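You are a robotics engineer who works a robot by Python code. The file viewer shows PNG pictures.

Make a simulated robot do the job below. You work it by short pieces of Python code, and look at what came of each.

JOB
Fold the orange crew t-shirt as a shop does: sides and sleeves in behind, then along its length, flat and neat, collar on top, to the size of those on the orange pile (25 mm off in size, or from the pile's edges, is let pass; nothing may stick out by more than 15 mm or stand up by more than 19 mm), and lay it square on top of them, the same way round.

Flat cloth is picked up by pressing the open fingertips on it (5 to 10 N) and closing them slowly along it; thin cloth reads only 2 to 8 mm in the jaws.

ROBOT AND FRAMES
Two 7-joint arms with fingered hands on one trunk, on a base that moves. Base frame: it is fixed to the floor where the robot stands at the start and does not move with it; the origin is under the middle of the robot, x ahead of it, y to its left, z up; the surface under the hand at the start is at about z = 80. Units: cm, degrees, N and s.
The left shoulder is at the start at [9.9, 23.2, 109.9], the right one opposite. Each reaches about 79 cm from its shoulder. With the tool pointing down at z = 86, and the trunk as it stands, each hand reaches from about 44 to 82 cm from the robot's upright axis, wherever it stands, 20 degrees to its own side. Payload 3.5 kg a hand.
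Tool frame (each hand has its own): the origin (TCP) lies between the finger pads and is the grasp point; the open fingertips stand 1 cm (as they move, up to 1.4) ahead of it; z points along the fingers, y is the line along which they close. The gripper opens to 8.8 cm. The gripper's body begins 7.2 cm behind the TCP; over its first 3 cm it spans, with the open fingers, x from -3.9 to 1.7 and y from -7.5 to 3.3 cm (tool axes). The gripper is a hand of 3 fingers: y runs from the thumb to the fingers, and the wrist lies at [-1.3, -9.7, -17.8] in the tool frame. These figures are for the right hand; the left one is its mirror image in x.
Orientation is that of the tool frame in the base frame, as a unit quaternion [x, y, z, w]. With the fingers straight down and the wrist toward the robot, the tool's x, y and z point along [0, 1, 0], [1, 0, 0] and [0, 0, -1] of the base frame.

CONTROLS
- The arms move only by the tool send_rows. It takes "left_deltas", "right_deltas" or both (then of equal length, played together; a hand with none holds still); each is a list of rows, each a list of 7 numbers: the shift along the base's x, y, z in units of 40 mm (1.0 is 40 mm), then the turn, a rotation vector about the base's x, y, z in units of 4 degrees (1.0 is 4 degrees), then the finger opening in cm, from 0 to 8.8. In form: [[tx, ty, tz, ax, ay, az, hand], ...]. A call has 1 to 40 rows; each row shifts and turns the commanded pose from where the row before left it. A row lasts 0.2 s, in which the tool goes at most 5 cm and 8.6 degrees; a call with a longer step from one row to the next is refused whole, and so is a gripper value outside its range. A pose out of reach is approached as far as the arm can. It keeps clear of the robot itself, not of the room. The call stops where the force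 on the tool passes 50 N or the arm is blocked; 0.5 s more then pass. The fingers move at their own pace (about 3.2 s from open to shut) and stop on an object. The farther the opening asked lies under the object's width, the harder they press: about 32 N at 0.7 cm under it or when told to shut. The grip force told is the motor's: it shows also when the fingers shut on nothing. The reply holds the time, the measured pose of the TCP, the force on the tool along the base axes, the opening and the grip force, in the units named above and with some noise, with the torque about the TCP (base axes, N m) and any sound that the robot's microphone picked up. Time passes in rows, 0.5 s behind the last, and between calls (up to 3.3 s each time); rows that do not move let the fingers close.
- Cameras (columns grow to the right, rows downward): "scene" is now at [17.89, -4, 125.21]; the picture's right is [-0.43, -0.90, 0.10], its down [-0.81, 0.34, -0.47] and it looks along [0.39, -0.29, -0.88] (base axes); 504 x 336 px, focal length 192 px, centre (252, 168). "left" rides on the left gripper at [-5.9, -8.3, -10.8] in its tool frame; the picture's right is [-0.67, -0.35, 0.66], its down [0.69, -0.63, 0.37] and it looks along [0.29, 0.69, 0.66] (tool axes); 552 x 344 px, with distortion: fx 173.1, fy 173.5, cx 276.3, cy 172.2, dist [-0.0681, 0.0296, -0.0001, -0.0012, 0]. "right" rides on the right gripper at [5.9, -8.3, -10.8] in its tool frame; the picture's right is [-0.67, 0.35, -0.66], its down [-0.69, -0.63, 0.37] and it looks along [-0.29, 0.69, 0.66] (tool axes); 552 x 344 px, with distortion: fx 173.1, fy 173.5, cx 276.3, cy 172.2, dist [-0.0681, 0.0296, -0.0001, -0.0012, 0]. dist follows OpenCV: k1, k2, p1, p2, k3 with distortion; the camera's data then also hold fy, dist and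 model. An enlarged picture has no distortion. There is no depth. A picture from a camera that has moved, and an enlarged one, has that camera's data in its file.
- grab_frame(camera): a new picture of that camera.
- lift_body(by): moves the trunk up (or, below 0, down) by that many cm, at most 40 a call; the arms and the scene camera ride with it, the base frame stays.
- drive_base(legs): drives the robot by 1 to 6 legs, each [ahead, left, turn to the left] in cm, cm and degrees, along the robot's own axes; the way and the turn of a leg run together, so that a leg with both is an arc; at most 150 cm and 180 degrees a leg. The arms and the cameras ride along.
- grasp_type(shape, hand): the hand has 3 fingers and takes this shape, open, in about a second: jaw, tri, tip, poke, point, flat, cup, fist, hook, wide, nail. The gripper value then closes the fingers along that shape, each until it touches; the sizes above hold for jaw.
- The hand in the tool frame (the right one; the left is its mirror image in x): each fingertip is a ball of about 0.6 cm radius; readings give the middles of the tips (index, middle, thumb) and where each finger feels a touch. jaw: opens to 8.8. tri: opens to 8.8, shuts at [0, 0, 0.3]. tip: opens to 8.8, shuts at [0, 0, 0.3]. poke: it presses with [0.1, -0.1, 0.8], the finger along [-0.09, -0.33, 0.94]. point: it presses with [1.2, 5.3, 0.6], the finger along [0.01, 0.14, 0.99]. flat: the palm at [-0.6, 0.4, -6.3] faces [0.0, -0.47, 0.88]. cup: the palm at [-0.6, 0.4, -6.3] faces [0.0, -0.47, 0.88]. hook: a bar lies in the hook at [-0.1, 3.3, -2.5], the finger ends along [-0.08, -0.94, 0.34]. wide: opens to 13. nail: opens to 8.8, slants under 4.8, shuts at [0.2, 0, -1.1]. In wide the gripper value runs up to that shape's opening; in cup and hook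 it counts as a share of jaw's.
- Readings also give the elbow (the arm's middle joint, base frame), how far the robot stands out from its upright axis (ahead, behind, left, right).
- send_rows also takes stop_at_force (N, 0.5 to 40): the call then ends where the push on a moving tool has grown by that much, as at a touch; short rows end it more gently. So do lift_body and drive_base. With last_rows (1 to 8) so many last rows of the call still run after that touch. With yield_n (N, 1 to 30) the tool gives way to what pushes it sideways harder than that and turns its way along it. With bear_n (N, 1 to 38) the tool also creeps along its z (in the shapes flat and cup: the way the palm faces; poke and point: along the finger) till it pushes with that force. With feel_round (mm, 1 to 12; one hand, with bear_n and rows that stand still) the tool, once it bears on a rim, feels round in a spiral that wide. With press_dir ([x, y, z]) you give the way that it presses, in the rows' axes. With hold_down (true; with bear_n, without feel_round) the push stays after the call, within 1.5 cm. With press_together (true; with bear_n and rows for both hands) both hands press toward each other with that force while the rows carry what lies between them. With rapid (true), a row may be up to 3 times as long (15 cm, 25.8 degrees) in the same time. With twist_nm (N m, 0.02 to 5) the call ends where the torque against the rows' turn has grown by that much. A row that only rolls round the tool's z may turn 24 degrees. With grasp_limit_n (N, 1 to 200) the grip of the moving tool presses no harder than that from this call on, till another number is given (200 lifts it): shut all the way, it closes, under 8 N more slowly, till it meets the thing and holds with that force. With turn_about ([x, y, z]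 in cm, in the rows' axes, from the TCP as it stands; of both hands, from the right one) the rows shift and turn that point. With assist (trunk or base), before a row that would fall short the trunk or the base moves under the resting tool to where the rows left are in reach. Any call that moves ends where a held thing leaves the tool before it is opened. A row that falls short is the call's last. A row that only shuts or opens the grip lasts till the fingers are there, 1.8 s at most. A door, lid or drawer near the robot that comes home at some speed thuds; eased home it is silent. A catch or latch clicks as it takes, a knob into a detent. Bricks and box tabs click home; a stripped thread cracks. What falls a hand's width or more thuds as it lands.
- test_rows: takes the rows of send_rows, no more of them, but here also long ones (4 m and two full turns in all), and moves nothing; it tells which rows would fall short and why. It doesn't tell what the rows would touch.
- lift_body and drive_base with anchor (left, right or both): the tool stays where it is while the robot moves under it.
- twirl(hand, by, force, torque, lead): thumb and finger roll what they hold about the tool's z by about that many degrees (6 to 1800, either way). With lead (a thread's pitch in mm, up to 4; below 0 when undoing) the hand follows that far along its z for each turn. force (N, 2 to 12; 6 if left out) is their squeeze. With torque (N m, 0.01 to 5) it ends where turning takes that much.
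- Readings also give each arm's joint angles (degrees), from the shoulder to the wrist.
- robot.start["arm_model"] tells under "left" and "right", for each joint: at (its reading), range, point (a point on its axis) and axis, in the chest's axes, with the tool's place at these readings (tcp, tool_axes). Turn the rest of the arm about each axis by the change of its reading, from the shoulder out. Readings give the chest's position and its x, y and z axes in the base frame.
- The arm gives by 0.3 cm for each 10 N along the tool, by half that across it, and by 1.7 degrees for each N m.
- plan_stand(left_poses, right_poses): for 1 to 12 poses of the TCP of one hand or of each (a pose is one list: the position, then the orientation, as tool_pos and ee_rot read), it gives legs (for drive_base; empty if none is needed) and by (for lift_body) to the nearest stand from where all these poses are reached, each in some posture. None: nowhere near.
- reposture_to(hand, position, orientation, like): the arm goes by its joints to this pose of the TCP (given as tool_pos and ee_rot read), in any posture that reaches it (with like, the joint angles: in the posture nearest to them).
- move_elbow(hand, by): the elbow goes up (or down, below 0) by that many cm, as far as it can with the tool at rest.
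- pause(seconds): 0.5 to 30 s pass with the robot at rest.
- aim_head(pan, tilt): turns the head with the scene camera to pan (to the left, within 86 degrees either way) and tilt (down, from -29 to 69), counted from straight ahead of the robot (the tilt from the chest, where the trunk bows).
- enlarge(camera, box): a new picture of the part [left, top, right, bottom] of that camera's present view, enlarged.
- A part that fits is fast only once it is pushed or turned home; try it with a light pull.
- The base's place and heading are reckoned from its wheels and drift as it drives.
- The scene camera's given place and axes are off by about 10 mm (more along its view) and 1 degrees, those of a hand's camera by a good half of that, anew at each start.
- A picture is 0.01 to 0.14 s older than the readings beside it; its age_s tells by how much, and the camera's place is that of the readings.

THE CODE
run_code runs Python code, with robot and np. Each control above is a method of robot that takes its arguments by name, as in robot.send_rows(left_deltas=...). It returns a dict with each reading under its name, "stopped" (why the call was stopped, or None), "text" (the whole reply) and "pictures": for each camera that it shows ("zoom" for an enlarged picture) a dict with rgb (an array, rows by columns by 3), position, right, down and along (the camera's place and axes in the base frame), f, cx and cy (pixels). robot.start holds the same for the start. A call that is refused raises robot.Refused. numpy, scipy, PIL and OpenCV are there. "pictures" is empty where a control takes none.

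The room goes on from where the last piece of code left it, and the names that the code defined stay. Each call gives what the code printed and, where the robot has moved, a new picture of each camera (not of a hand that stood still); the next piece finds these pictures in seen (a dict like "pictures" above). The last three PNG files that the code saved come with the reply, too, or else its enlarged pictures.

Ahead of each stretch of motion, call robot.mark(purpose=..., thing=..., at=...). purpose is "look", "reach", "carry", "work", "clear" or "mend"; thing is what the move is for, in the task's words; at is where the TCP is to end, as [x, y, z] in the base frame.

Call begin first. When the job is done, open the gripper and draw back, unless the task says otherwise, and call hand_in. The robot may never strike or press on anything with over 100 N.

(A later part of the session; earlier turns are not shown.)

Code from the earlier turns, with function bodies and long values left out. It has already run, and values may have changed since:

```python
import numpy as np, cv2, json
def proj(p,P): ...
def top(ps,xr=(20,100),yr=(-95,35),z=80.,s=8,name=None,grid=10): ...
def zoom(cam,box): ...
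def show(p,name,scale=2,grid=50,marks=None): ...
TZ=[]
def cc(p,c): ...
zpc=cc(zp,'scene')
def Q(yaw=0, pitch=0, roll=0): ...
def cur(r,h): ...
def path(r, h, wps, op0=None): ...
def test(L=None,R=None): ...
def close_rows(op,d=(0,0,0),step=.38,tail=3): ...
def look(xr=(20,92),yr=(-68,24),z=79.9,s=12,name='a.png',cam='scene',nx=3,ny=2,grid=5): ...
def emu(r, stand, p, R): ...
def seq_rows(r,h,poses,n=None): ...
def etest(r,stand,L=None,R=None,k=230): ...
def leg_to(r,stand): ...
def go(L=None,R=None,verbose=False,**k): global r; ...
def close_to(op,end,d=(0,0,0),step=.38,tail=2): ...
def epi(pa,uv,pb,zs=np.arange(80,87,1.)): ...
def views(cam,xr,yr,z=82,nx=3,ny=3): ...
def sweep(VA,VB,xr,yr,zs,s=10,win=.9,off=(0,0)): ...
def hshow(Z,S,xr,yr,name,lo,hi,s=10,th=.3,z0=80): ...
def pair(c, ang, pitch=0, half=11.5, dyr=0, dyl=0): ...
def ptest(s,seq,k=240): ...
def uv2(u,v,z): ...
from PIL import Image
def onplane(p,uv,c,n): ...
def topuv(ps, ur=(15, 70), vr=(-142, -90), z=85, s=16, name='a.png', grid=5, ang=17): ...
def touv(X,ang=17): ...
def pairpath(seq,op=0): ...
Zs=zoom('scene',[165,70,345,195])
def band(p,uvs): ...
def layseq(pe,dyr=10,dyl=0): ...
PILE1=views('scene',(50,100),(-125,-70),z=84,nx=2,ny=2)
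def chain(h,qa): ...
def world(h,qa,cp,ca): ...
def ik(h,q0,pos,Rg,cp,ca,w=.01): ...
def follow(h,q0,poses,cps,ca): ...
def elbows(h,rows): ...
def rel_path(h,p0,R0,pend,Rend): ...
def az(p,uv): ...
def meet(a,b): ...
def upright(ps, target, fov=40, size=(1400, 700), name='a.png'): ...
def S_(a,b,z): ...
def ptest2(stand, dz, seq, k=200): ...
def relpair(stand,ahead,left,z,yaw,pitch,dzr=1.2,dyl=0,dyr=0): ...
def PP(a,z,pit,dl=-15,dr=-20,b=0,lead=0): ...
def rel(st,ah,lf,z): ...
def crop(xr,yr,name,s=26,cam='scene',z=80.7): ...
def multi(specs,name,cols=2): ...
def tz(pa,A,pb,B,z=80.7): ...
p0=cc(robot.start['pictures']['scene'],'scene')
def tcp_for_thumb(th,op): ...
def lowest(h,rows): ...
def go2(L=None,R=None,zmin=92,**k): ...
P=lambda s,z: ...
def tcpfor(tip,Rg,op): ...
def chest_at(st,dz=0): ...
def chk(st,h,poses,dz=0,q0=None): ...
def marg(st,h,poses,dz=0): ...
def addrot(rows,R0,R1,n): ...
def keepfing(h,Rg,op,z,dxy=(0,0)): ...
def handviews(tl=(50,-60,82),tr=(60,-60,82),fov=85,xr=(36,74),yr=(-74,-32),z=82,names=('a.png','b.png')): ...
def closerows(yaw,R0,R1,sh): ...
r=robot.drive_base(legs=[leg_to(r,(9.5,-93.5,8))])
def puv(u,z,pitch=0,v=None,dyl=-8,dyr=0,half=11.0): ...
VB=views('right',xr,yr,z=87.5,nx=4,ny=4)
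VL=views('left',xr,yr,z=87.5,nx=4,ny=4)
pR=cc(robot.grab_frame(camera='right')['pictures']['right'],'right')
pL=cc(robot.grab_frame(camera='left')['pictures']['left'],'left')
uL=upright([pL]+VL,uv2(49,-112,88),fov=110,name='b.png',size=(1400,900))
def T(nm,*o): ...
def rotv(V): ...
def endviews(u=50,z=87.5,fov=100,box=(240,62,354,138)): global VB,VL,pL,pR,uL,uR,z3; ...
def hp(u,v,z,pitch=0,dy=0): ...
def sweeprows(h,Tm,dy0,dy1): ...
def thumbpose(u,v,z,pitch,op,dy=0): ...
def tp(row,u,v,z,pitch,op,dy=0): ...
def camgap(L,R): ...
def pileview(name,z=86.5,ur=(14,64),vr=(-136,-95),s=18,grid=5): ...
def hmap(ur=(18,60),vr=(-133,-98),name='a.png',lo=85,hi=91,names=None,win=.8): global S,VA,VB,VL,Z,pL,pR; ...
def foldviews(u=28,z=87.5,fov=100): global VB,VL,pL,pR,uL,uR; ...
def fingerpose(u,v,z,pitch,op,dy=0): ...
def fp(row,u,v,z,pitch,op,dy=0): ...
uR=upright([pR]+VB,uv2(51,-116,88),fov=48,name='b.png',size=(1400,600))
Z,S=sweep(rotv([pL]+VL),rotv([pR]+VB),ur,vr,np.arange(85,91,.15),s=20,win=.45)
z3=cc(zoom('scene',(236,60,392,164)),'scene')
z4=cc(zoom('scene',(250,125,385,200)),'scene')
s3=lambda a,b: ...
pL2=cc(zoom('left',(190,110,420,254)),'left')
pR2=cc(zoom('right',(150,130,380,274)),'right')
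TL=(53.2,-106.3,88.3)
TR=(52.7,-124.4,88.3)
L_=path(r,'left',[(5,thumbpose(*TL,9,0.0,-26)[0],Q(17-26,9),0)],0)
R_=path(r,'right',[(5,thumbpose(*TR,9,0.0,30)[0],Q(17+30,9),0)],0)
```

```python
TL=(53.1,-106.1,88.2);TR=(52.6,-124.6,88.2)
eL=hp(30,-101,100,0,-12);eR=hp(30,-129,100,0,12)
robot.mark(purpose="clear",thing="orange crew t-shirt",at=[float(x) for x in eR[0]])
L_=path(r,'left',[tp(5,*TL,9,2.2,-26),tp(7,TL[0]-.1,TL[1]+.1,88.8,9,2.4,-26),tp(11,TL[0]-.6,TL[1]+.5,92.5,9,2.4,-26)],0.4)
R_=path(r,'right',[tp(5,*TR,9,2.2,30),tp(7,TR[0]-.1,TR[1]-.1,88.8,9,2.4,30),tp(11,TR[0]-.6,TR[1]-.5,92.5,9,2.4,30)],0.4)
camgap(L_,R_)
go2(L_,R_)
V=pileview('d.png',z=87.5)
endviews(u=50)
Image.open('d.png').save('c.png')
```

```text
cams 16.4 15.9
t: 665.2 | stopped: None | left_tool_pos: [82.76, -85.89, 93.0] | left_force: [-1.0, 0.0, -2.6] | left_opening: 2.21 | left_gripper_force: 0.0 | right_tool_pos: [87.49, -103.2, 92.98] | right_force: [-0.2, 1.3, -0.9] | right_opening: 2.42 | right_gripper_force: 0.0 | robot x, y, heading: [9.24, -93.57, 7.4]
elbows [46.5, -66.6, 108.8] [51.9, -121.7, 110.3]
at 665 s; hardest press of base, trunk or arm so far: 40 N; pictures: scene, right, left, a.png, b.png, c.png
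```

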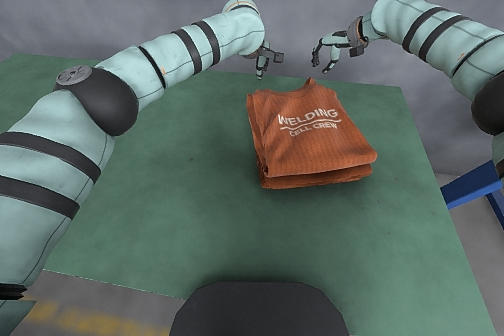

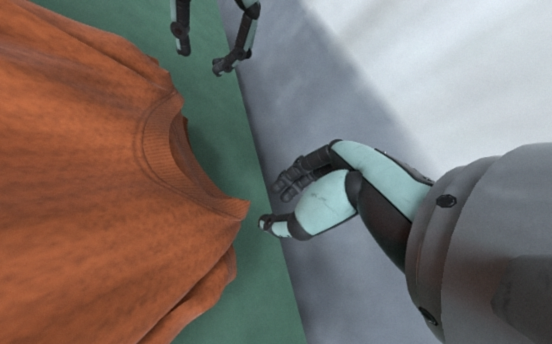

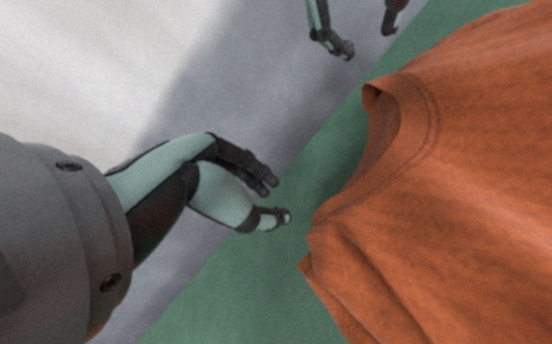

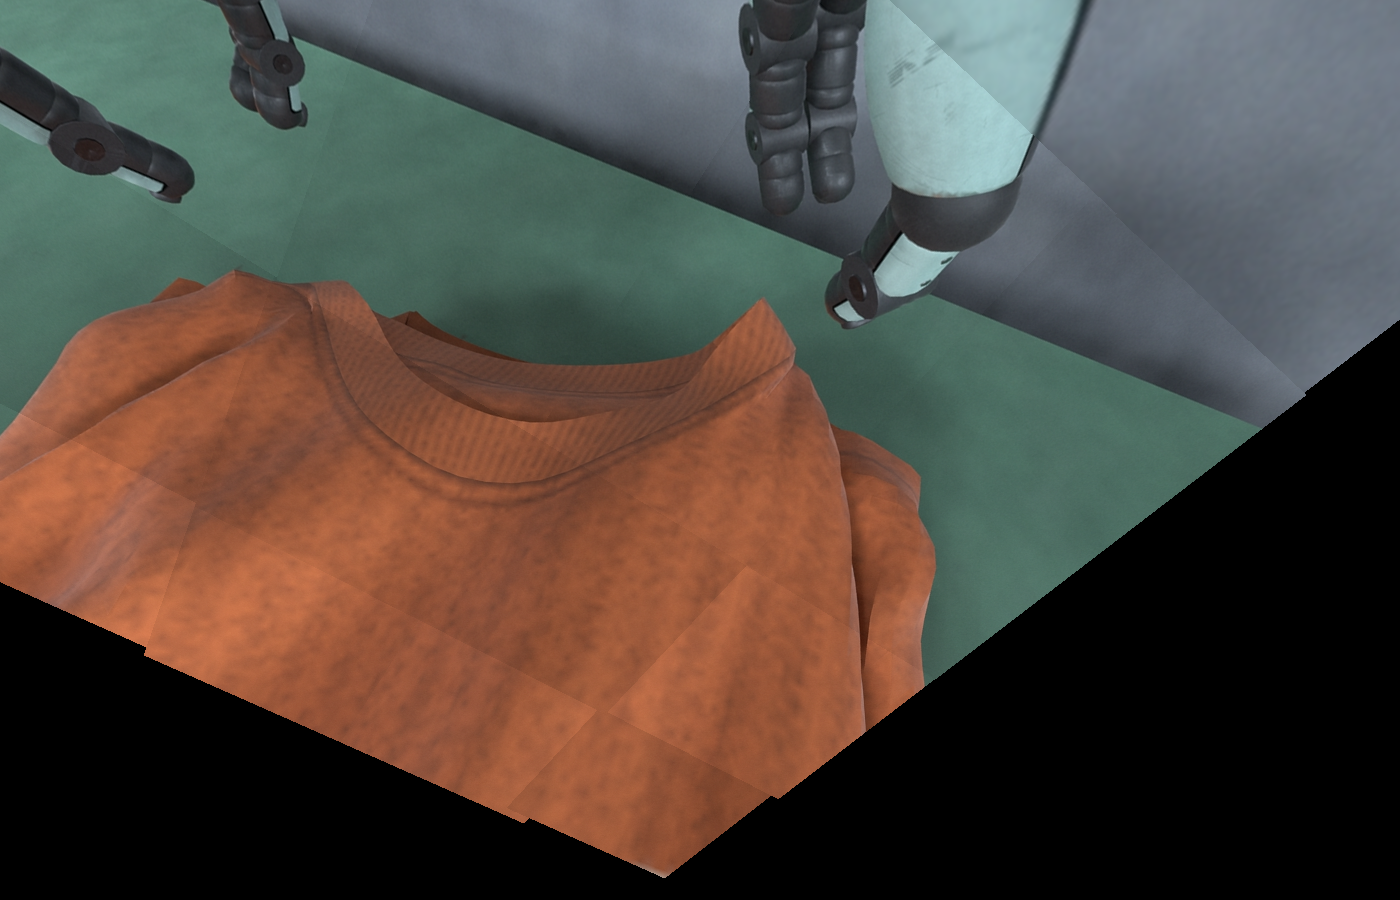

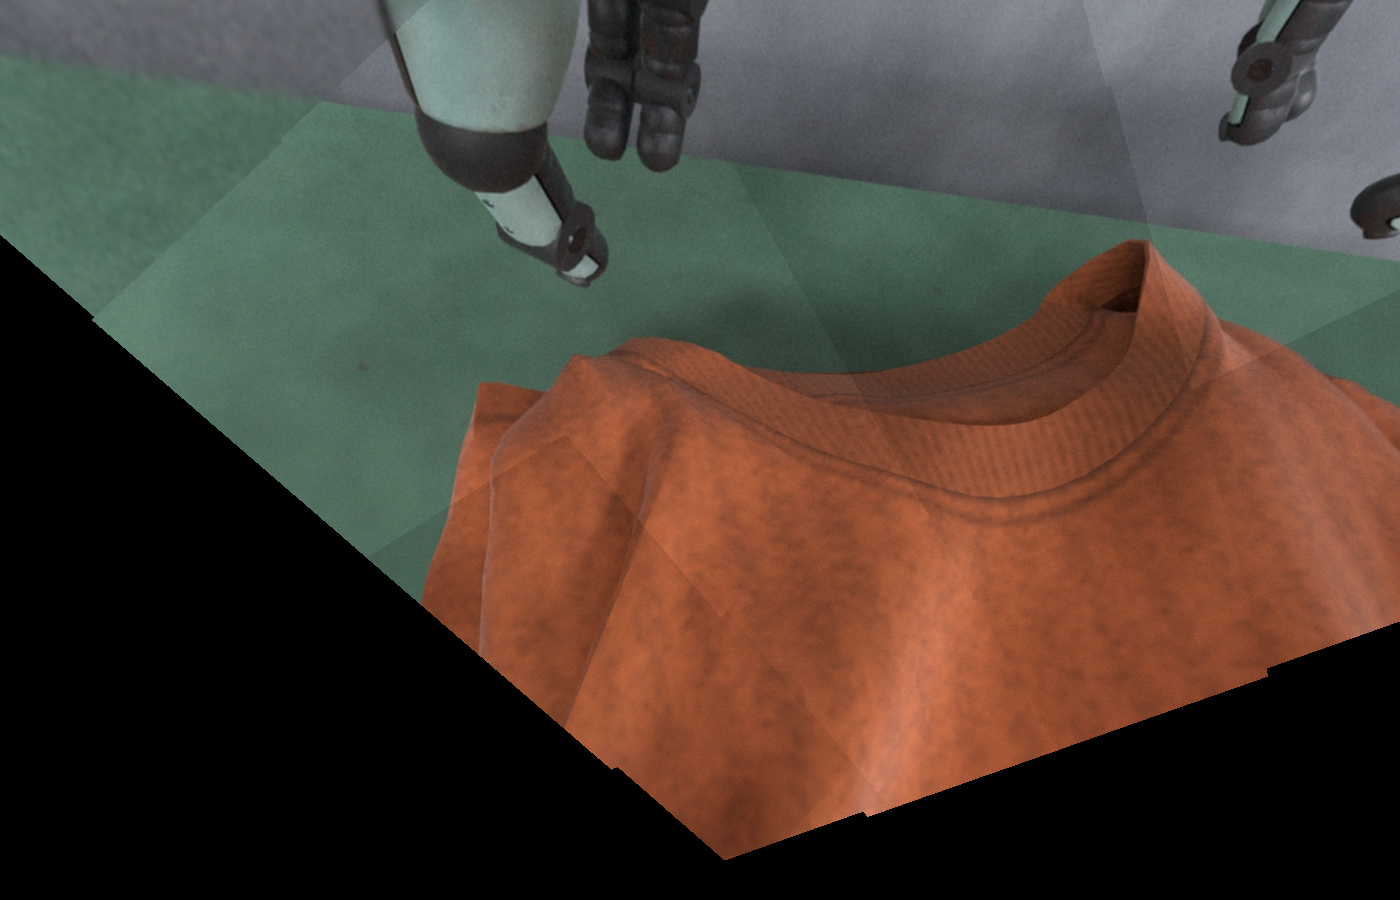

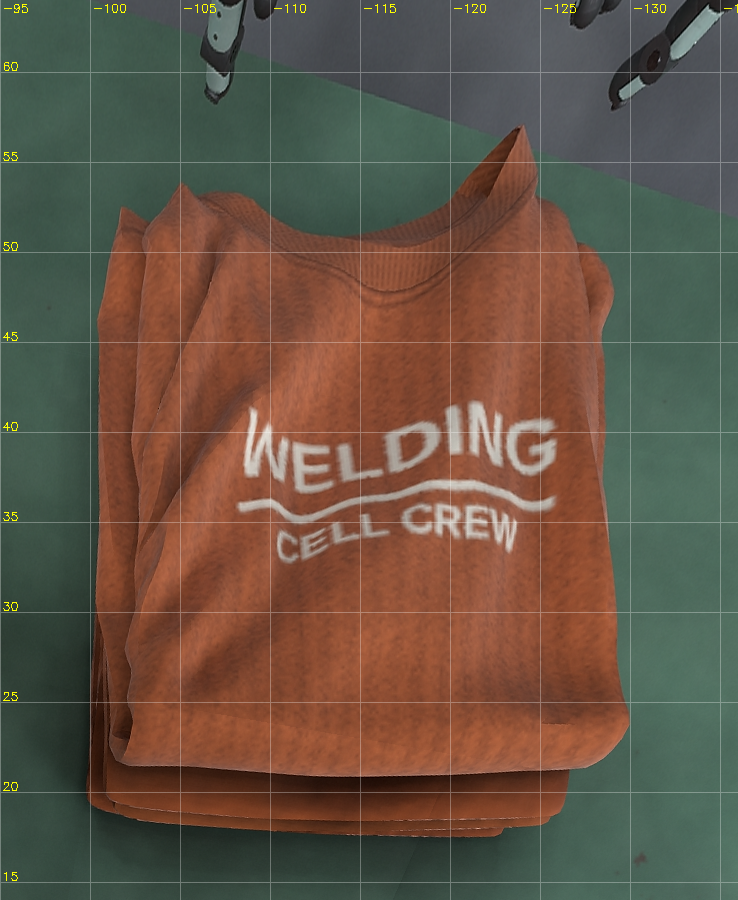

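```python
show(z3,'c.png',3,grid=50)
T('right tip top',(uL,(1146,241)),(uR,(763,297)))
T('right rib base',(uL,(1216,314)),(uR,(795,350)))
T('left shoulder pt',(uL,(576,355)),(uR,(238,269)))
T('left shoulder corner',(uL,(494,455)),(uR,(82,327)))
T('left hem corner',(uL,(480,382)),(uR,(180,278)))
T('left rib far',(uL,(660,337)),(uR,(345,281)))
T('front neck mid',(uL,(990,425)),(uR,(520,421)))
T('back neck mid',(uL,(860,374)),(uR,(590,366)))
hmap(ur=(36,60),name='a.png',names=('b.png','d.png'))
show(z3,'c.png',3,grid=50)
```

```text
right tip top [  55.3 -122.8   88.9] [0.02, 0.02]
right rib base [  52.9 -124.1   88.7] [0.44, 0.44]
left shoulder pt [  53.  -104.7   88.3] [0.08, 0.08]
left shoulder corner [  49.1 -102.8   89.3] [0.27, 0.27]
left hem corner [  53.  -101.6   87.3] [0.14, 0.14]
left rib far [  54.5 -107.2   86.9] [0.09, 0.09]
front neck mid [  49.8 -116.4   87.6] [0.1, 0.1]
back neck mid [  56.1 -115.4   81.9] [0.18, 0.18]
at 665 s; hardest press of base, trunk or arm so far: 40 N; pictures: b.png, d.png, c.png
```

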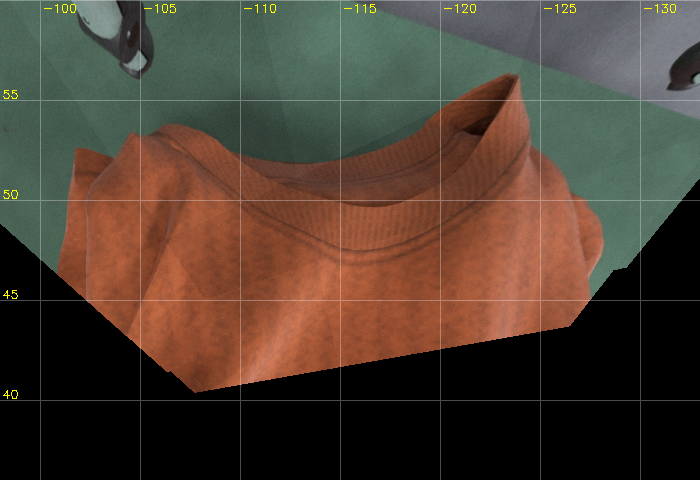

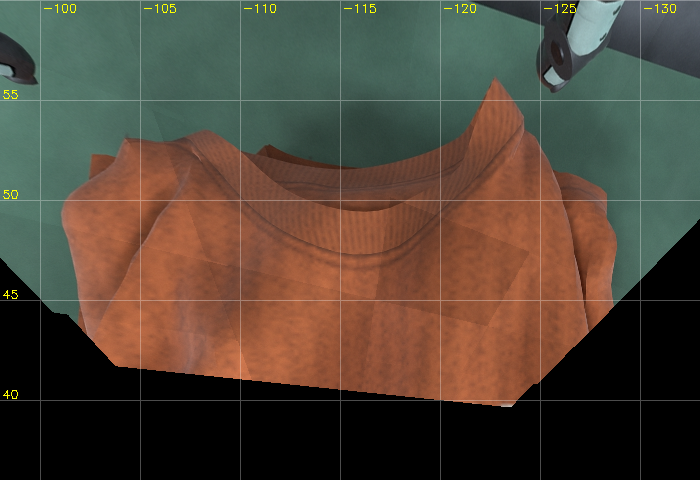

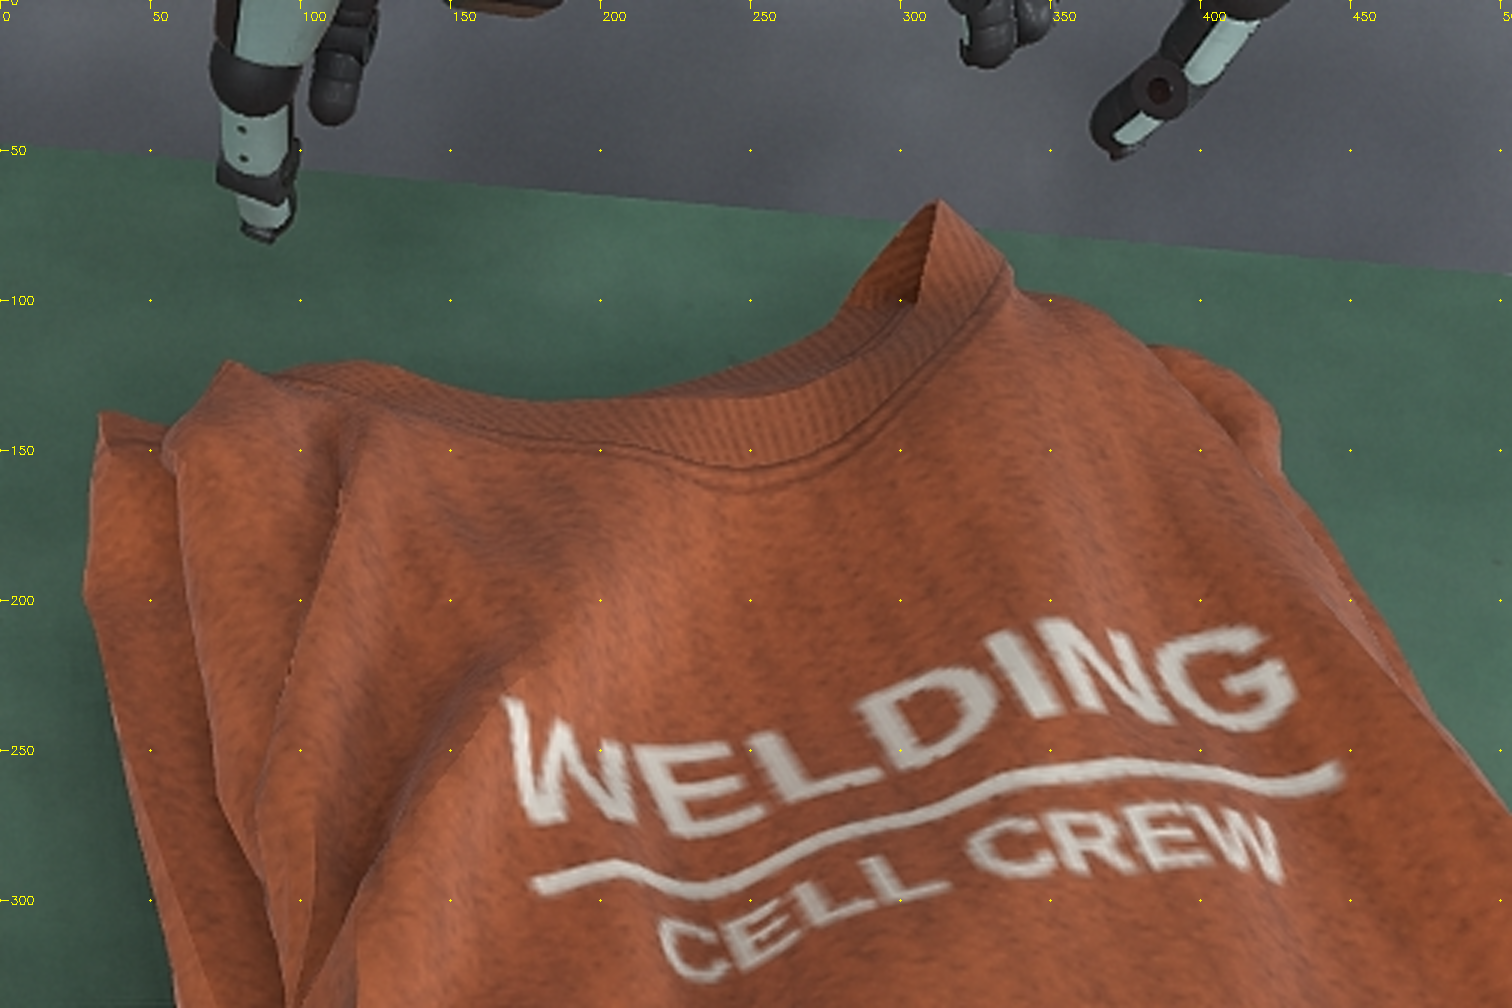

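View a.png

```text
The path a.png is not an absolute path, it should start with `/`. Maybe you meant /a.png?
```

```python
import os;print(os.getcwd())
hshow(Z,S,(36,60),(-133,-98),'a.png',85,91,z0=85.3,th=.4)
```

```text
/workdir/runs/start0
at 665 s; hardest press of base, trunk or arm so far: 40 N; pictures: a.png
```

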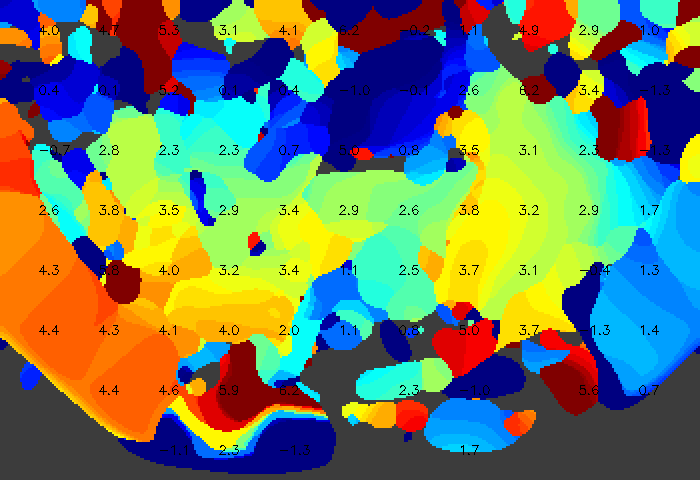

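```python
eL=hp(28,-101.5,99.5,0,-8);eR=hp(28,-129,99.5,0,8)
robot.mark(purpose="clear",thing="orange crew t-shirt",at=[float(x) for x in eR[0]])
L_=path(r,'left',[(4,*hp(49,-105,96.5,7,-22),2.4),(13,*eL,2.4)],2.4)
R_=path(r,'right',[(4,*hp(49,-125.5,96.5,7,25),2.4),(13,*eR,2.4)],2.4)
camgap(L_,R_)
go2(L_,R_)
hmap(names=('b.png','c.png'))
```

```text
cams 16.4 16.4
t: 668.8 | stopped: None | left_tool_pos: [56.42, -88.95, 99.55] | left_force: [0.7, 0.8, -1.7] | left_opening: 2.22 | left_gripper_force: 0.0 | right_tool_pos: [64.41, -115.21, 99.48] | right_force: [0.7, -0.2, -0.9] | right_opening: 2.42 | right_gripper_force: 0.0 | robot x, y, heading: [9.24, -93.57, 7.4]
elbows [43.1, -60.8, 121.0] [35.5, -140.7, 119.91]
at 669 s; hardest press of base, trunk or arm so far: 40 N; pictures: scene, right, left, a.png, b.png, c.png
```

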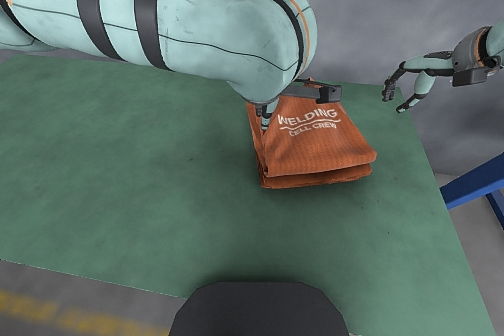

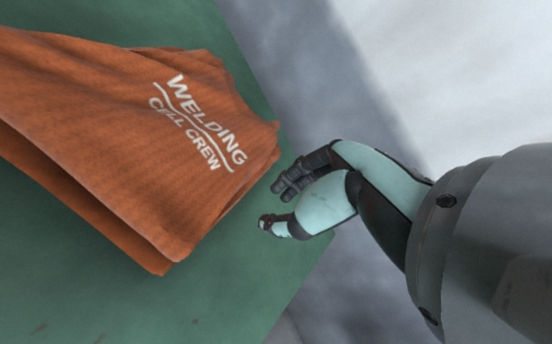

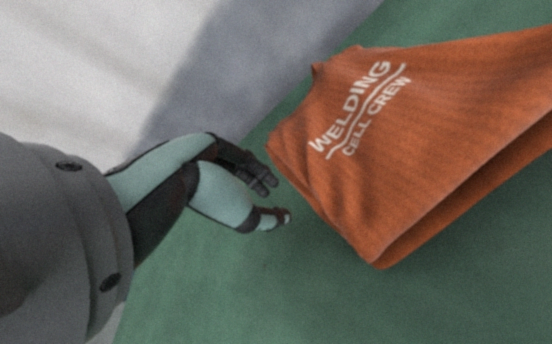

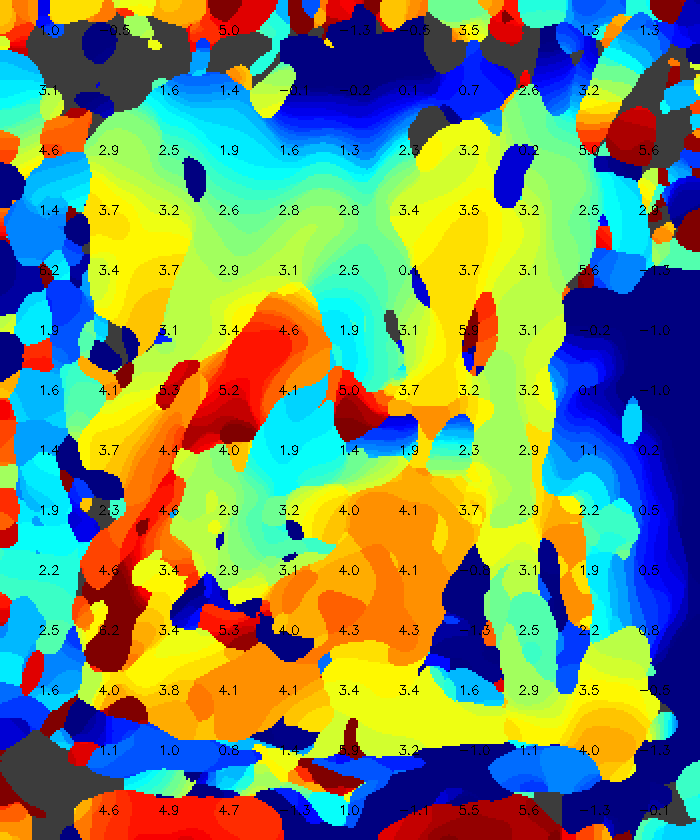

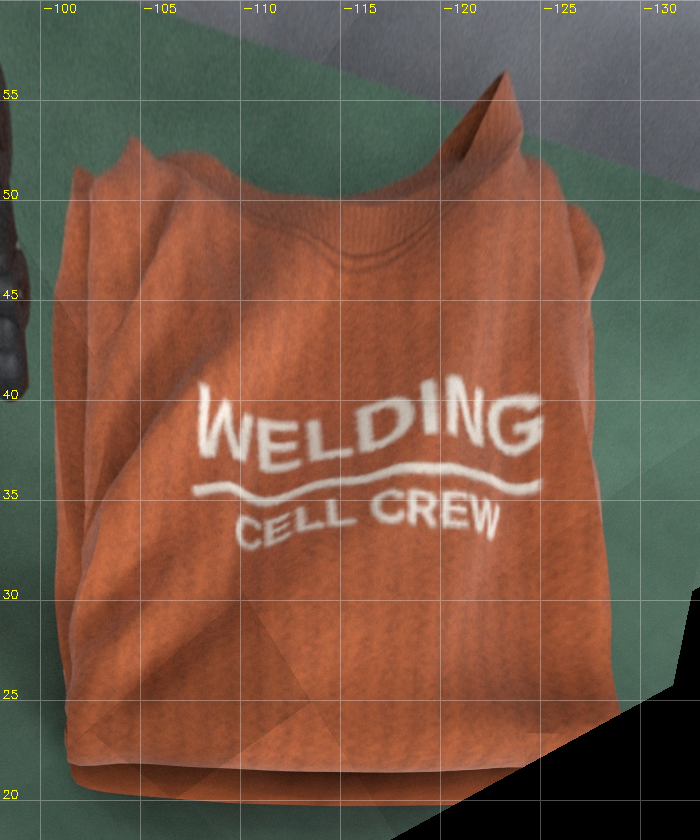

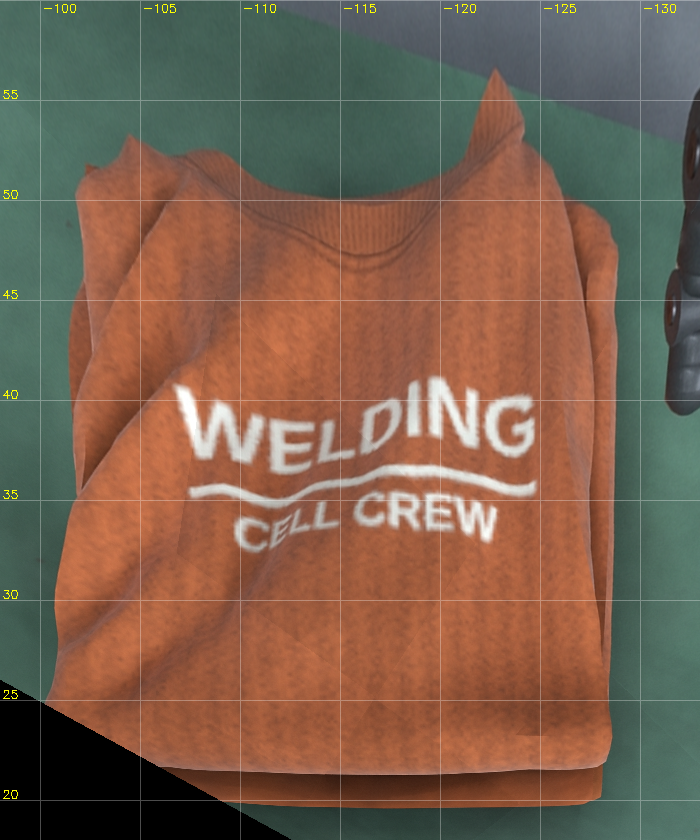

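```python
uR=upright([pR]+VB,uv2(36,-114,87.5),fov=85,name='a.png',size=(1400,900));uL=upright([pL]+VL,uv2(36,-114,87.5),fov=85,name='b.png',size=(1400,900))
```

```text
at 669 s; hardest press of base, trunk or arm so far: 40 N; pictures: a.png, b.png
```

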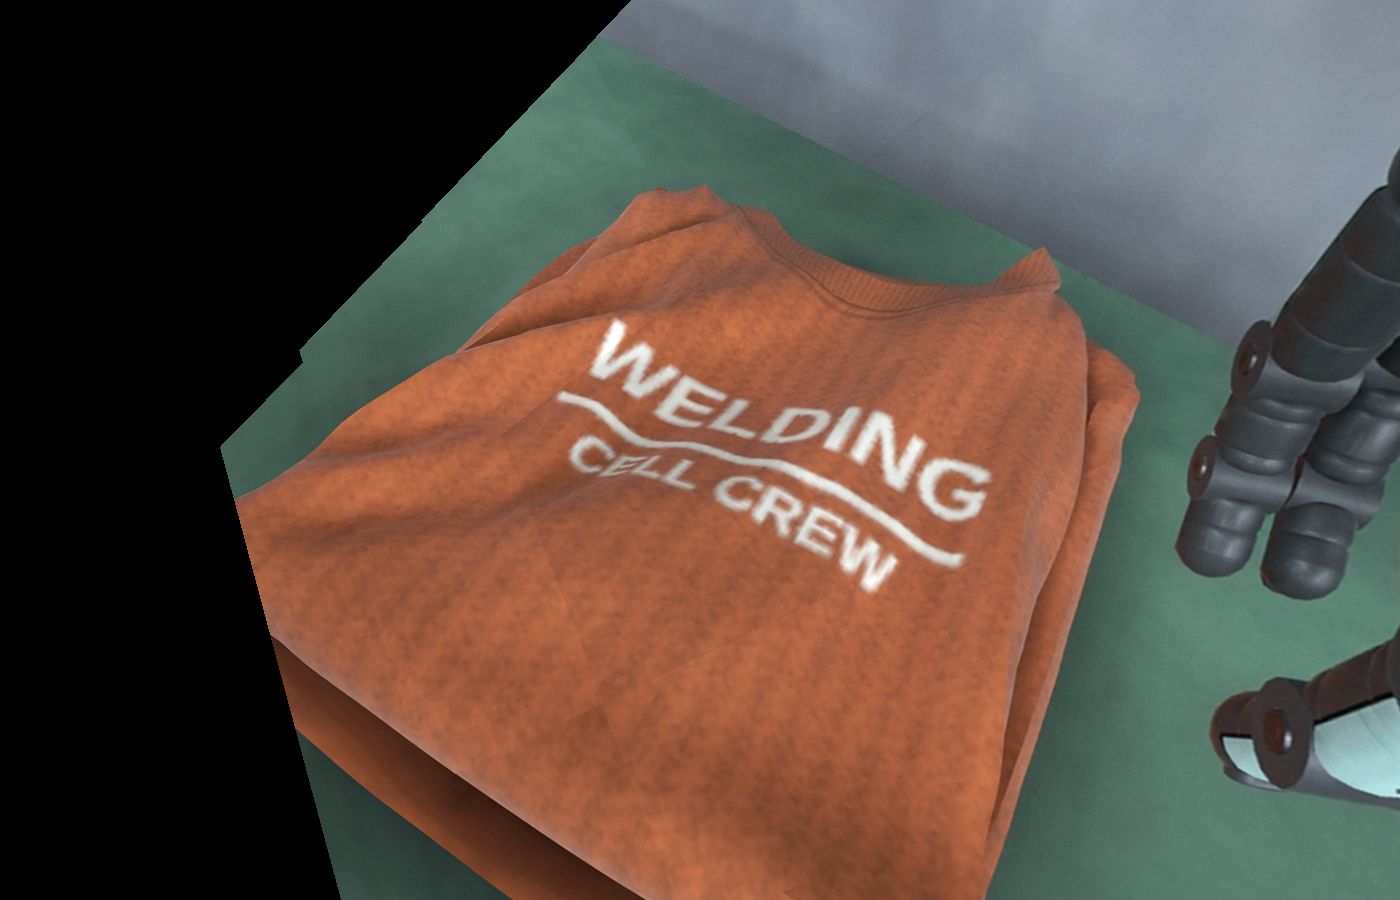

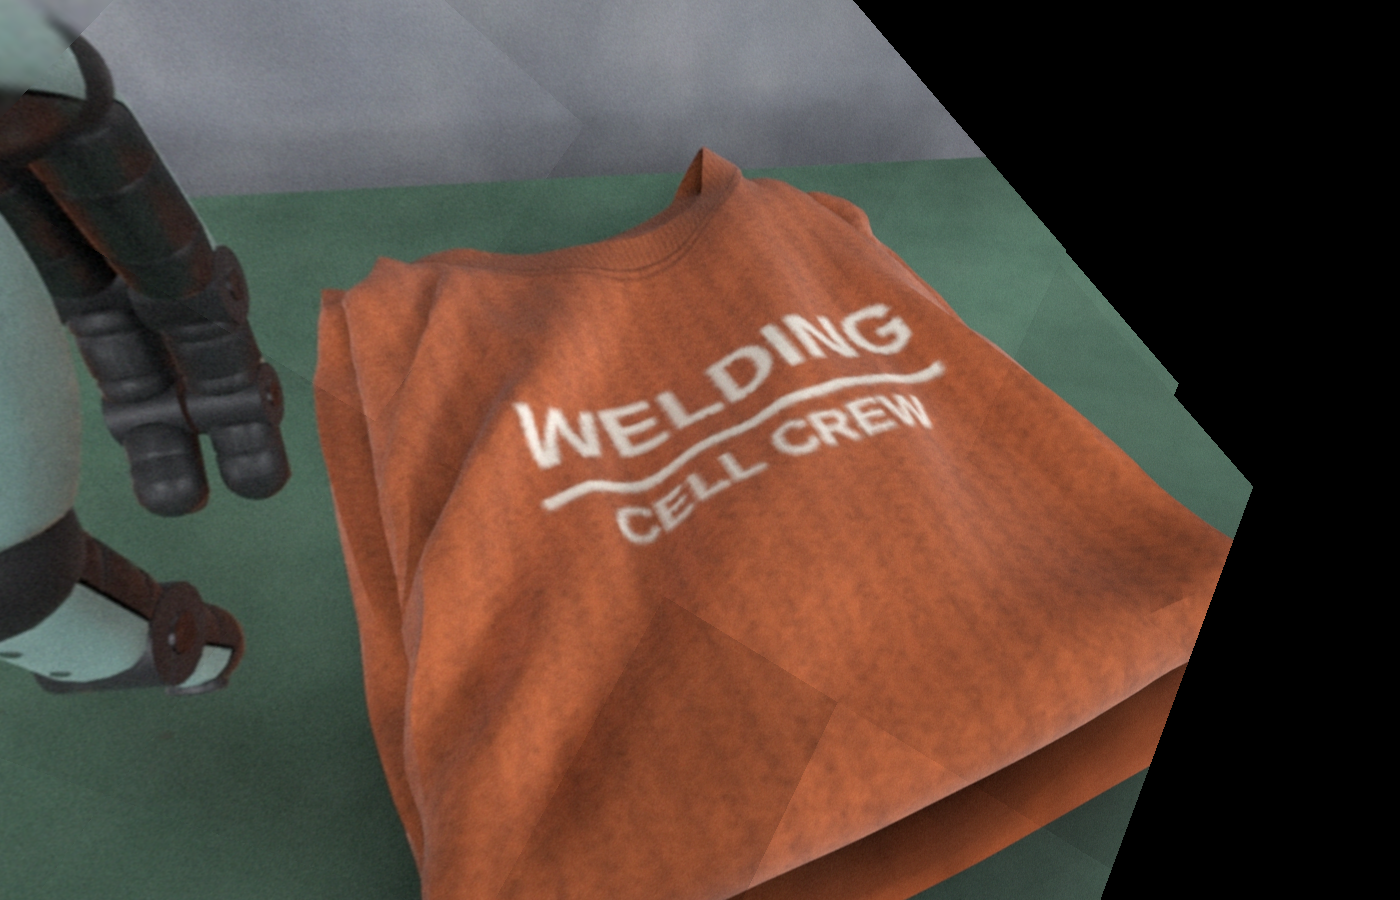

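```python
from scipy.ndimage import gaussian_filter,median_filter,binary_erosion,binary_fill_holes
def samp(V,P):
    H,W=P.shape[:2];out=np.zeros((H,W,3),np.float32);ok=np.zeros((H,W),bool);hf=np.zeros((H,W),np.float32)
    for p in V:
        uv=np.nan_to_num(proj(p,P),nan=-99).astype(np.float32)-.5
        h,w=p['rgb'].shape[:2]
        m=(uv[...,0]>2)&(uv[...,0]<w-3)&(uv[...,1]>2)&(uv[...,1]<h-3)
        if not m.any(): continue
        im=cv2.remap(np.ascontiguousarray(p['rgb']),uv[...,0],uv[...,1],cv2.INTER_LINEAR).astype(np.float32)
        out[m]=im[m];ok|=m
    return out,ok
def feat(a,s,s1=.08,s2=.45):
    g=np.log(a[...,0]+a[...,1]+8);g=gaussian_filter(g,s1*s)-gaussian_filter(g,s2*s);return np.tanh(g/.025)
def sgm(C,P1,P2):
    tot=np.zeros_like(C)
    for ax in(1,2):
        for flip in(0,1):
            A=np.moveaxis(C,ax,1)
            if flip: A=A[:,::-1]
            L=np.empty_like(A);L[:,0]=A[:,0]
            for i in range(1,A.shape[1]):
                p=L[:,i-1];m=p.min(0);q=p.copy()
                for k in(1,2,3):
                    q[k:]=np.minimum(q[k:],p[:-k]+P1*k*k**.5);q[:-k]=np.minimum(q[:-k],p[k:]+P1*k*k**.5)
                L[:,i]=A[:,i]+np.minimum(q,m+P2)-m
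            if flip: L=L[:,::-1]
            tot+=np.moveaxis(L,1,ax)
    return tot
def hfine(sets,ur=(19,58),vr=(-132,-99),s=8,name='a.png',pairs=None,iters=3):
    sets=[rotv(V) for V in sets];pairs=pairs or [(i,j) for i in range(len(sets)) for j in range(i)]
    H=int((ur[1]-ur[0])*s);W=int((vr[1]-vr[0])*s);U,Vv=np.meshgrid(ur[1]-(np.arange(H)+.5)/s,vr[1]-(np.arange(W)+.5)/s,indexing='ij')
    Z0=np.full((H,W),88.3)
    for it in range(iters):
        ds=np.arange(-3.3,3.4,.15) if it==0 else np.arange(-1.5,1.51,.1)
        C=[]
        for d in ds:
            P=np.stack([U,Vv,Z0+d],-1);F=[]
            for V in sets:
                a,ok=samp(V,P);cl=ok&((a[...,0]>1.25*a[...,1])|((a.min(-1)>120)&(a[...,0]>=a[...,1]*.95)));F.append((feat(a,s),cl))
            G=lambda v:gaussian_filter(v,(.5 if it==0 else .6)*s);num=0;den=0
            for i,j in pairs:
                m=(F[i][1]&F[j][1]).astype(np.float32);a,b=F[i][0]*m,F[j][0]*m;w=G(m)
                num=num+w*G(a*b)/np.sqrt(G(a*a)*G(b*b)+1e-6);den=den+w
            C.append(num/np.maximum(den,.7))
        C=np.array(C,np.float32);Tt=sgm(1-C,.35,6.);k=Tt.argmin(0);Zn=Z0+ds[k];Sc=np.take_along_axis(C,k[None],0)[0]
        w=np.clip(Sc,.02,1)**2;Z0=gaussian_filter(median_filter(Zn,5)*w,.45*s)/gaussian_filter(w,.45*s)
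    c=cv2.applyColorMap(np.uint8(np.clip((Zn-86)/5,0,1)*255),cv2.COLORMAP_JET)[...,::-1].copy();c[Sc<.25]=60
    f=3;c=cv2.resize(c,None,fx=f,fy=f,interpolation=cv2.INTER_NEAREST)
    for x in np.arange(np.ceil(ur[0]/2)*2,ur[1]-.5,2):
        i=min(int((ur[1]-x)*s),H-1);cv2.putText(c,f'{x:.0f}',(0,f*i+4),0,.45,(255,255,255),1)
        for y in np.arange(np.ceil(vr[0]/2)*2+2,vr[1]-1,2):
            j=int((vr[1]-y)*s)
            if Sc[i,j]>=.25: cv2.putText(c,f'{Zn[i,j]-85.3:.1f}',(f*j-12,f*i+4),0,.42,(0,0,0),1)
    for y in np.arange(np.ceil(vr[0]/2)*2+2,vr[1]-1,4): cv2.putText(c,f'{y:.0f}',(int(f*(vr[1]-y)*s)-20,12),0,.45,(255,255,255),1)
    Image.fromarray(c).save(name);g=Zn[Sc>.45]-85.3;print('pct 5,25,50,75,95,99.5',np.percentile(g,[5,25,50,75,95,99.5]).round(2));return Zn,Sc
import time;t0=time.time()
Zf,Sf=hfine([[pL]+VL,[pR]+VB]);print(time.time()-t0)
```

```text
pct 5,25,50,75,95,99.5 [-0.04  2.42  3.07  3.52  3.89  4.32]
14.54026484489441
at 669 s; hardest press of base, trunk or arm so far: 40 N; pictures: a.png
```

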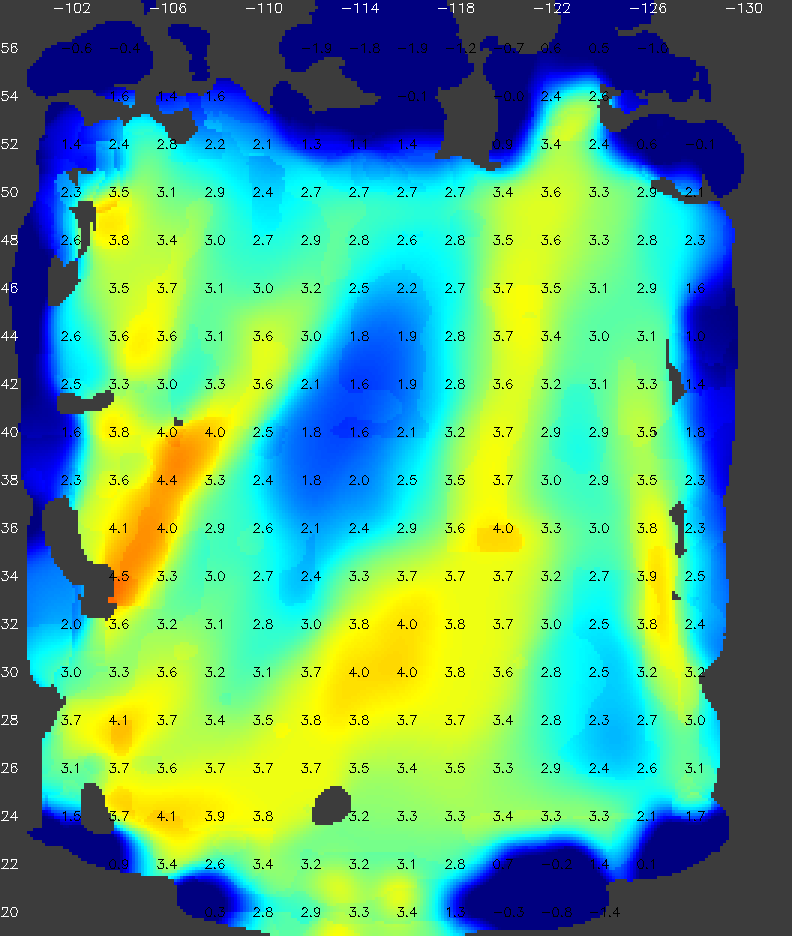

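```python
def isv(x): return isinstance(x,dict) and 'rgb' in x and 'position' in x
for k,v in list(globals().items()):
    if k.startswith('_'): continue
    if isv(v): print(k,'1',np.round(v['position'],0),np.round(v['along'],2),round(float(v['f'])),v['rgb'].shape[:2])
    elif isinstance(v,(list,tuple)) and len(v) and all(isv(x) for x in v): print(k,len(v),np.round(v[0]['position'],0),np.round(v[0]['along'],2),round(float(v[0]['f'])))
print(os.listdir('.'))
```

```text
z2 1 [ 19. -82. 126.] [ 0.3   0.44 -0.85] 1075 (336, 504)
z3 1 [ 28. -91. 126.] [ 0.52  0.08 -0.85] 848 (336, 504)
zp 1 [ 18.  -4. 125.] [ 0.39 -0.29 -0.88] 838 (336, 504)
zr 1 [ 36. -21. 103.] [ 0.56 -0.51 -0.66] 519 (347, 552)
R0 1 [ 63. -94. 134.] [ 0.72  0.45 -0.53] 173 (344, 552)
TZ 8 [ 18.  -4. 125.] [ 0.39 -0.29 -0.88] 1612
q 1 [ 54. -48.  97.] [ 0.27 -0.29 -0.92] 237 (347, 552)
zpc 1 [ 18.  -3. 126.] [ 0.39 -0.28 -0.88] 838 (336, 504)
zrc 1 [ 35. -26. 118.] [ 0.7  -0.28 -0.66] 476 (347, 552)
zp1 1 [ -5. -31. 126.] [ 0.57  0.04 -0.82] 716 (336, 504)
za 1 [ 25.  -7. 125.] [ 0.43  0.28 -0.86] 430 (336, 504)
zc 1 [ 36. -70.  99.] [ 0.34  0.67 -0.66] 450 (347, 552)
zac 1 [ 24.  -7. 126.] [ 0.42  0.28 -0.86] 430 (336, 504)
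zbc 1 [61. 19. 99.] [ 0.23 -0.67 -0.7 ] 252 (347, 552)
s 1 [  9. -63. 128.] [ 0.49  0.51 -0.71] 192 (336, 504)
za2 1 [ 20. -40. 125.] [ 0.43  0.28 -0.86] 921 (336, 504)
zc2 1 [ 20. -40. 125.] [ 0.43  0.28 -0.86] 992 (336, 504)
zl 1 [ 81. -89. 117.] [0.79 0.55 0.27] 491 (347, 552)
zcc 1 [ 35. -70.  99.] [ 0.34  0.67 -0.66] 450 (347, 552)
u 1 [ 49.  -5. 104.] [ 0.13 -0.9  -0.41] 1690 (700, 1400)
VS 5 [  5. -34. 126.] [ 0.53  0.01 -0.85] 192
VL 17 [ 49. -96. 110.] [ 0.64  0.39 -0.66] 173
VR 5 [ 23. -41.  95.] [ 0.85 -0.06 -0.52] 173
VA 10 [ 28. -91. 126.] [ 0.53  0.08 -0.85] 192
VB 17 [  54. -113.  111.] [ 0.75  0.04 -0.66] 173
pl_ 1 [ 39. -22. 125.] [ 0.95 -0.31  0.02] 173 (344, 552)
pr_ 1 [ 33. -30. 125.] [ 0.63 -0.78  0.02] 173 (344, 552)
pc 1 [ 16. -16. 128.] [ 0.58 -0.41 -0.7 ] 192 (336, 504)
V 10 [ 28. -91. 126.] [ 0.52  0.08 -0.85] 192
PILE0 5 [ 32. -88. 128.] [ 0.7   0.13 -0.7 ] 192
a2 1 [ 33. -88. 128.] [ 0.7   0.12 -0.7 ] 1290 (336, 504)
a3 1 [ 33. -88. 128.] [ 0.7   0.12 -0.7 ] 1290 (336, 504)
prc 1 [ 32. -30. 125.] [ 0.63 -0.78  0.03] 173 (344, 552)
q2 1 [ 33. -88. 128.] [ 0.7   0.12 -0.7 ] 339 (336, 504)
VV 4 [ 32. -88. 128.] [ 0.7   0.13 -0.7 ] 192
S0 1 [ 33. -88. 128.] [ 0.7   0.12 -0.7 ] 192 (336, 504)
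L0 1 [ 57. -75. 134.] [ 0.79  0.31 -0.53] 173 (344, 552)
Zs 1 [ 33. -88. 128.] [ 0.7   0.12 -0.7 ] 516 (336, 504)
Zr 1 [ 63. -94. 134.] [ 0.72  0.45 -0.53] 283 (347, 552)
Zl 1 [ 57. -75. 134.] [ 0.79  0.31 -0.53] 186 (347, 552)
cs 1 [ 32. -88. 128.] [ 0.7   0.13 -0.7 ] 516 (336, 504)
cr 1 [ 62. -94. 134.] [ 0.72  0.46 -0.52] 283 (347, 552)
cl 1 [ 57. -75. 134.] [ 0.78  0.31 -0.54] 186 (347, 552)
rr 1 [ 62. -94. 134.] [ 0.72  0.46 -0.52] 173 (344, 552)
PILE1 5 [ 33. -88. 128.] [ 0.7   0.13 -0.71] 192
cq 1 [ 33. -88. 128.] [ 0.7   0.13 -0.71] 358 (336, 504)
s1 1 [ 33. -89. 128.] [ 0.7   0.12 -0.7 ] 192 (336, 504)
p0 1 [ 18.  -3. 126.] [ 0.39 -0.28 -0.88] 192 (336, 504)
Zs_ 4 [  62. -133.   93.] [ 0.56  0.81 -0.18] 173
U2 1 [  62. -133.   93.] [ 0.01  0.95 -0.3 ] 2239 (700, 1200)
VS1 7 [ 27. -88. 139.] [ 0.77  0.14 -0.62] 192
VR1 5 [  69. -103.  116.] [ 0.85 -0.03 -0.53] 173
VL1 5 [ 64. -92. 115.] [ 0.71  0.44 -0.54] 173
VS2 7 [ 34. -88. 125.] [ 0.68  0.13 -0.73] 192
VR2 5 [ 46. -56.  92.] [ 0.87 -0.44 -0.22] 173
VL2 5 [ 63. -92. 104.] [ 0.72  0.44 -0.54] 173
V_ 5 [  36. -109.  109.] [ 0.75 -0.03 -0.66] 173
pR 1 [  54. -113.  111.] [ 0.75  0.04 -0.66] 173 (344, 552)
S_0 1 [ 23. -36. 126.] [ 0.53  0.01 -0.85] 192 (336, 504)
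R_0 1 [ 46. -57. 115.] [ 0.83 -0.21 -0.52] 173 (344, 552)
L_0 1 [ 47. -17. 115.] [ 0.81  0.21 -0.54] 173 (344, 552)
Sz 1 [ 23. -36. 126.] [ 0.53  0.01 -0.85] 679 (336, 504)
Rz 1 [ 72. -46. 102.] [ 0.85 -0.44 -0.31] 284 (347, 552)
UR 1 [ 23. -41.  95.] [ 0.72 -0.2  -0.66] 863 (700, 1100)
pL 1 [ 49. -96. 110.] [ 0.64  0.39 -0.66] 173 (344, 552)
uR 1 [  54. -113.  111.] [ 0.45  0.48 -0.75] 764 (900, 1400)
uL 1 [ 49. -96. 110.] [ 0.64 -0.08 -0.76] 764 (900, 1400)
zz 1 [ 20. -82. 126.] [ 0.3   0.44 -0.85] 496 (336, 504)
sc 1 [ 19. -82. 126.] [ 0.3   0.44 -0.85] 496 (336, 504)
uR2 1 [  78. -101.   99.] [ 0.22  0.69 -0.69] 1648 (800, 1200)
uL2 1 [ 68. -91.  98.] [ 0.72 -0.52 -0.45] 2000 (850, 1300)
V0 10 [ 28. -91. 126.] [ 0.52  0.08 -0.85] 192
V1 10 [ 28. -91. 126.] [ 0.53  0.08 -0.85] 192
z4 1 [ 28. -91. 126.] [ 0.53  0.08 -0.85] 716 (336, 504)
z5 1 [  75. -102.  104.] [ 0.78 -0.03 -0.62] 519 (347, 552)
u5 1 [  75. -102.  104.] [ 0.36 -0.33 -0.87] 1563 (900, 1200)
z6 1 [ 29. -91. 126.] [ 0.52  0.08 -0.85] 2687 (336, 504)
pL2 1 [ 72. -90.  99.] [ 0.82  0.15 -0.55] 401 (347, 552)
pR2 1 [  76. -107.   99.] [ 0.75  0.38 -0.54] 401 (347, 552)
['now.json', '.link', 'h_left.png', 't_scene.png', '.new', 'a.png', '.mark', 'c.png', 's.png', 'h_scene.png', '.shown', 'd.png', 't_right.png', 'printed.txt', 't_left.png', 'pics', 'b.png', 'h_right.png']
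at 669 s; hardest press of base, trunk or arm so far: 40 N; pictures: none, as the robot has not moved
```

```python
topuv(PILE1,ur=(14,64),vr=(-136,-95),z=85.0,s=18,name='a.png',grid=5)
top([p0,zpc]+[cc(t,'scene') for t in TZ],xr=(20,100),yr=(-95,35),z=80.5,s=10,name='b.png')
show(Zs,'c.png',2,grid=50)
```

```text
at 669 s; hardest press of base, trunk or arm so far: 40 N; pictures: a.png, b.png, c.png
```

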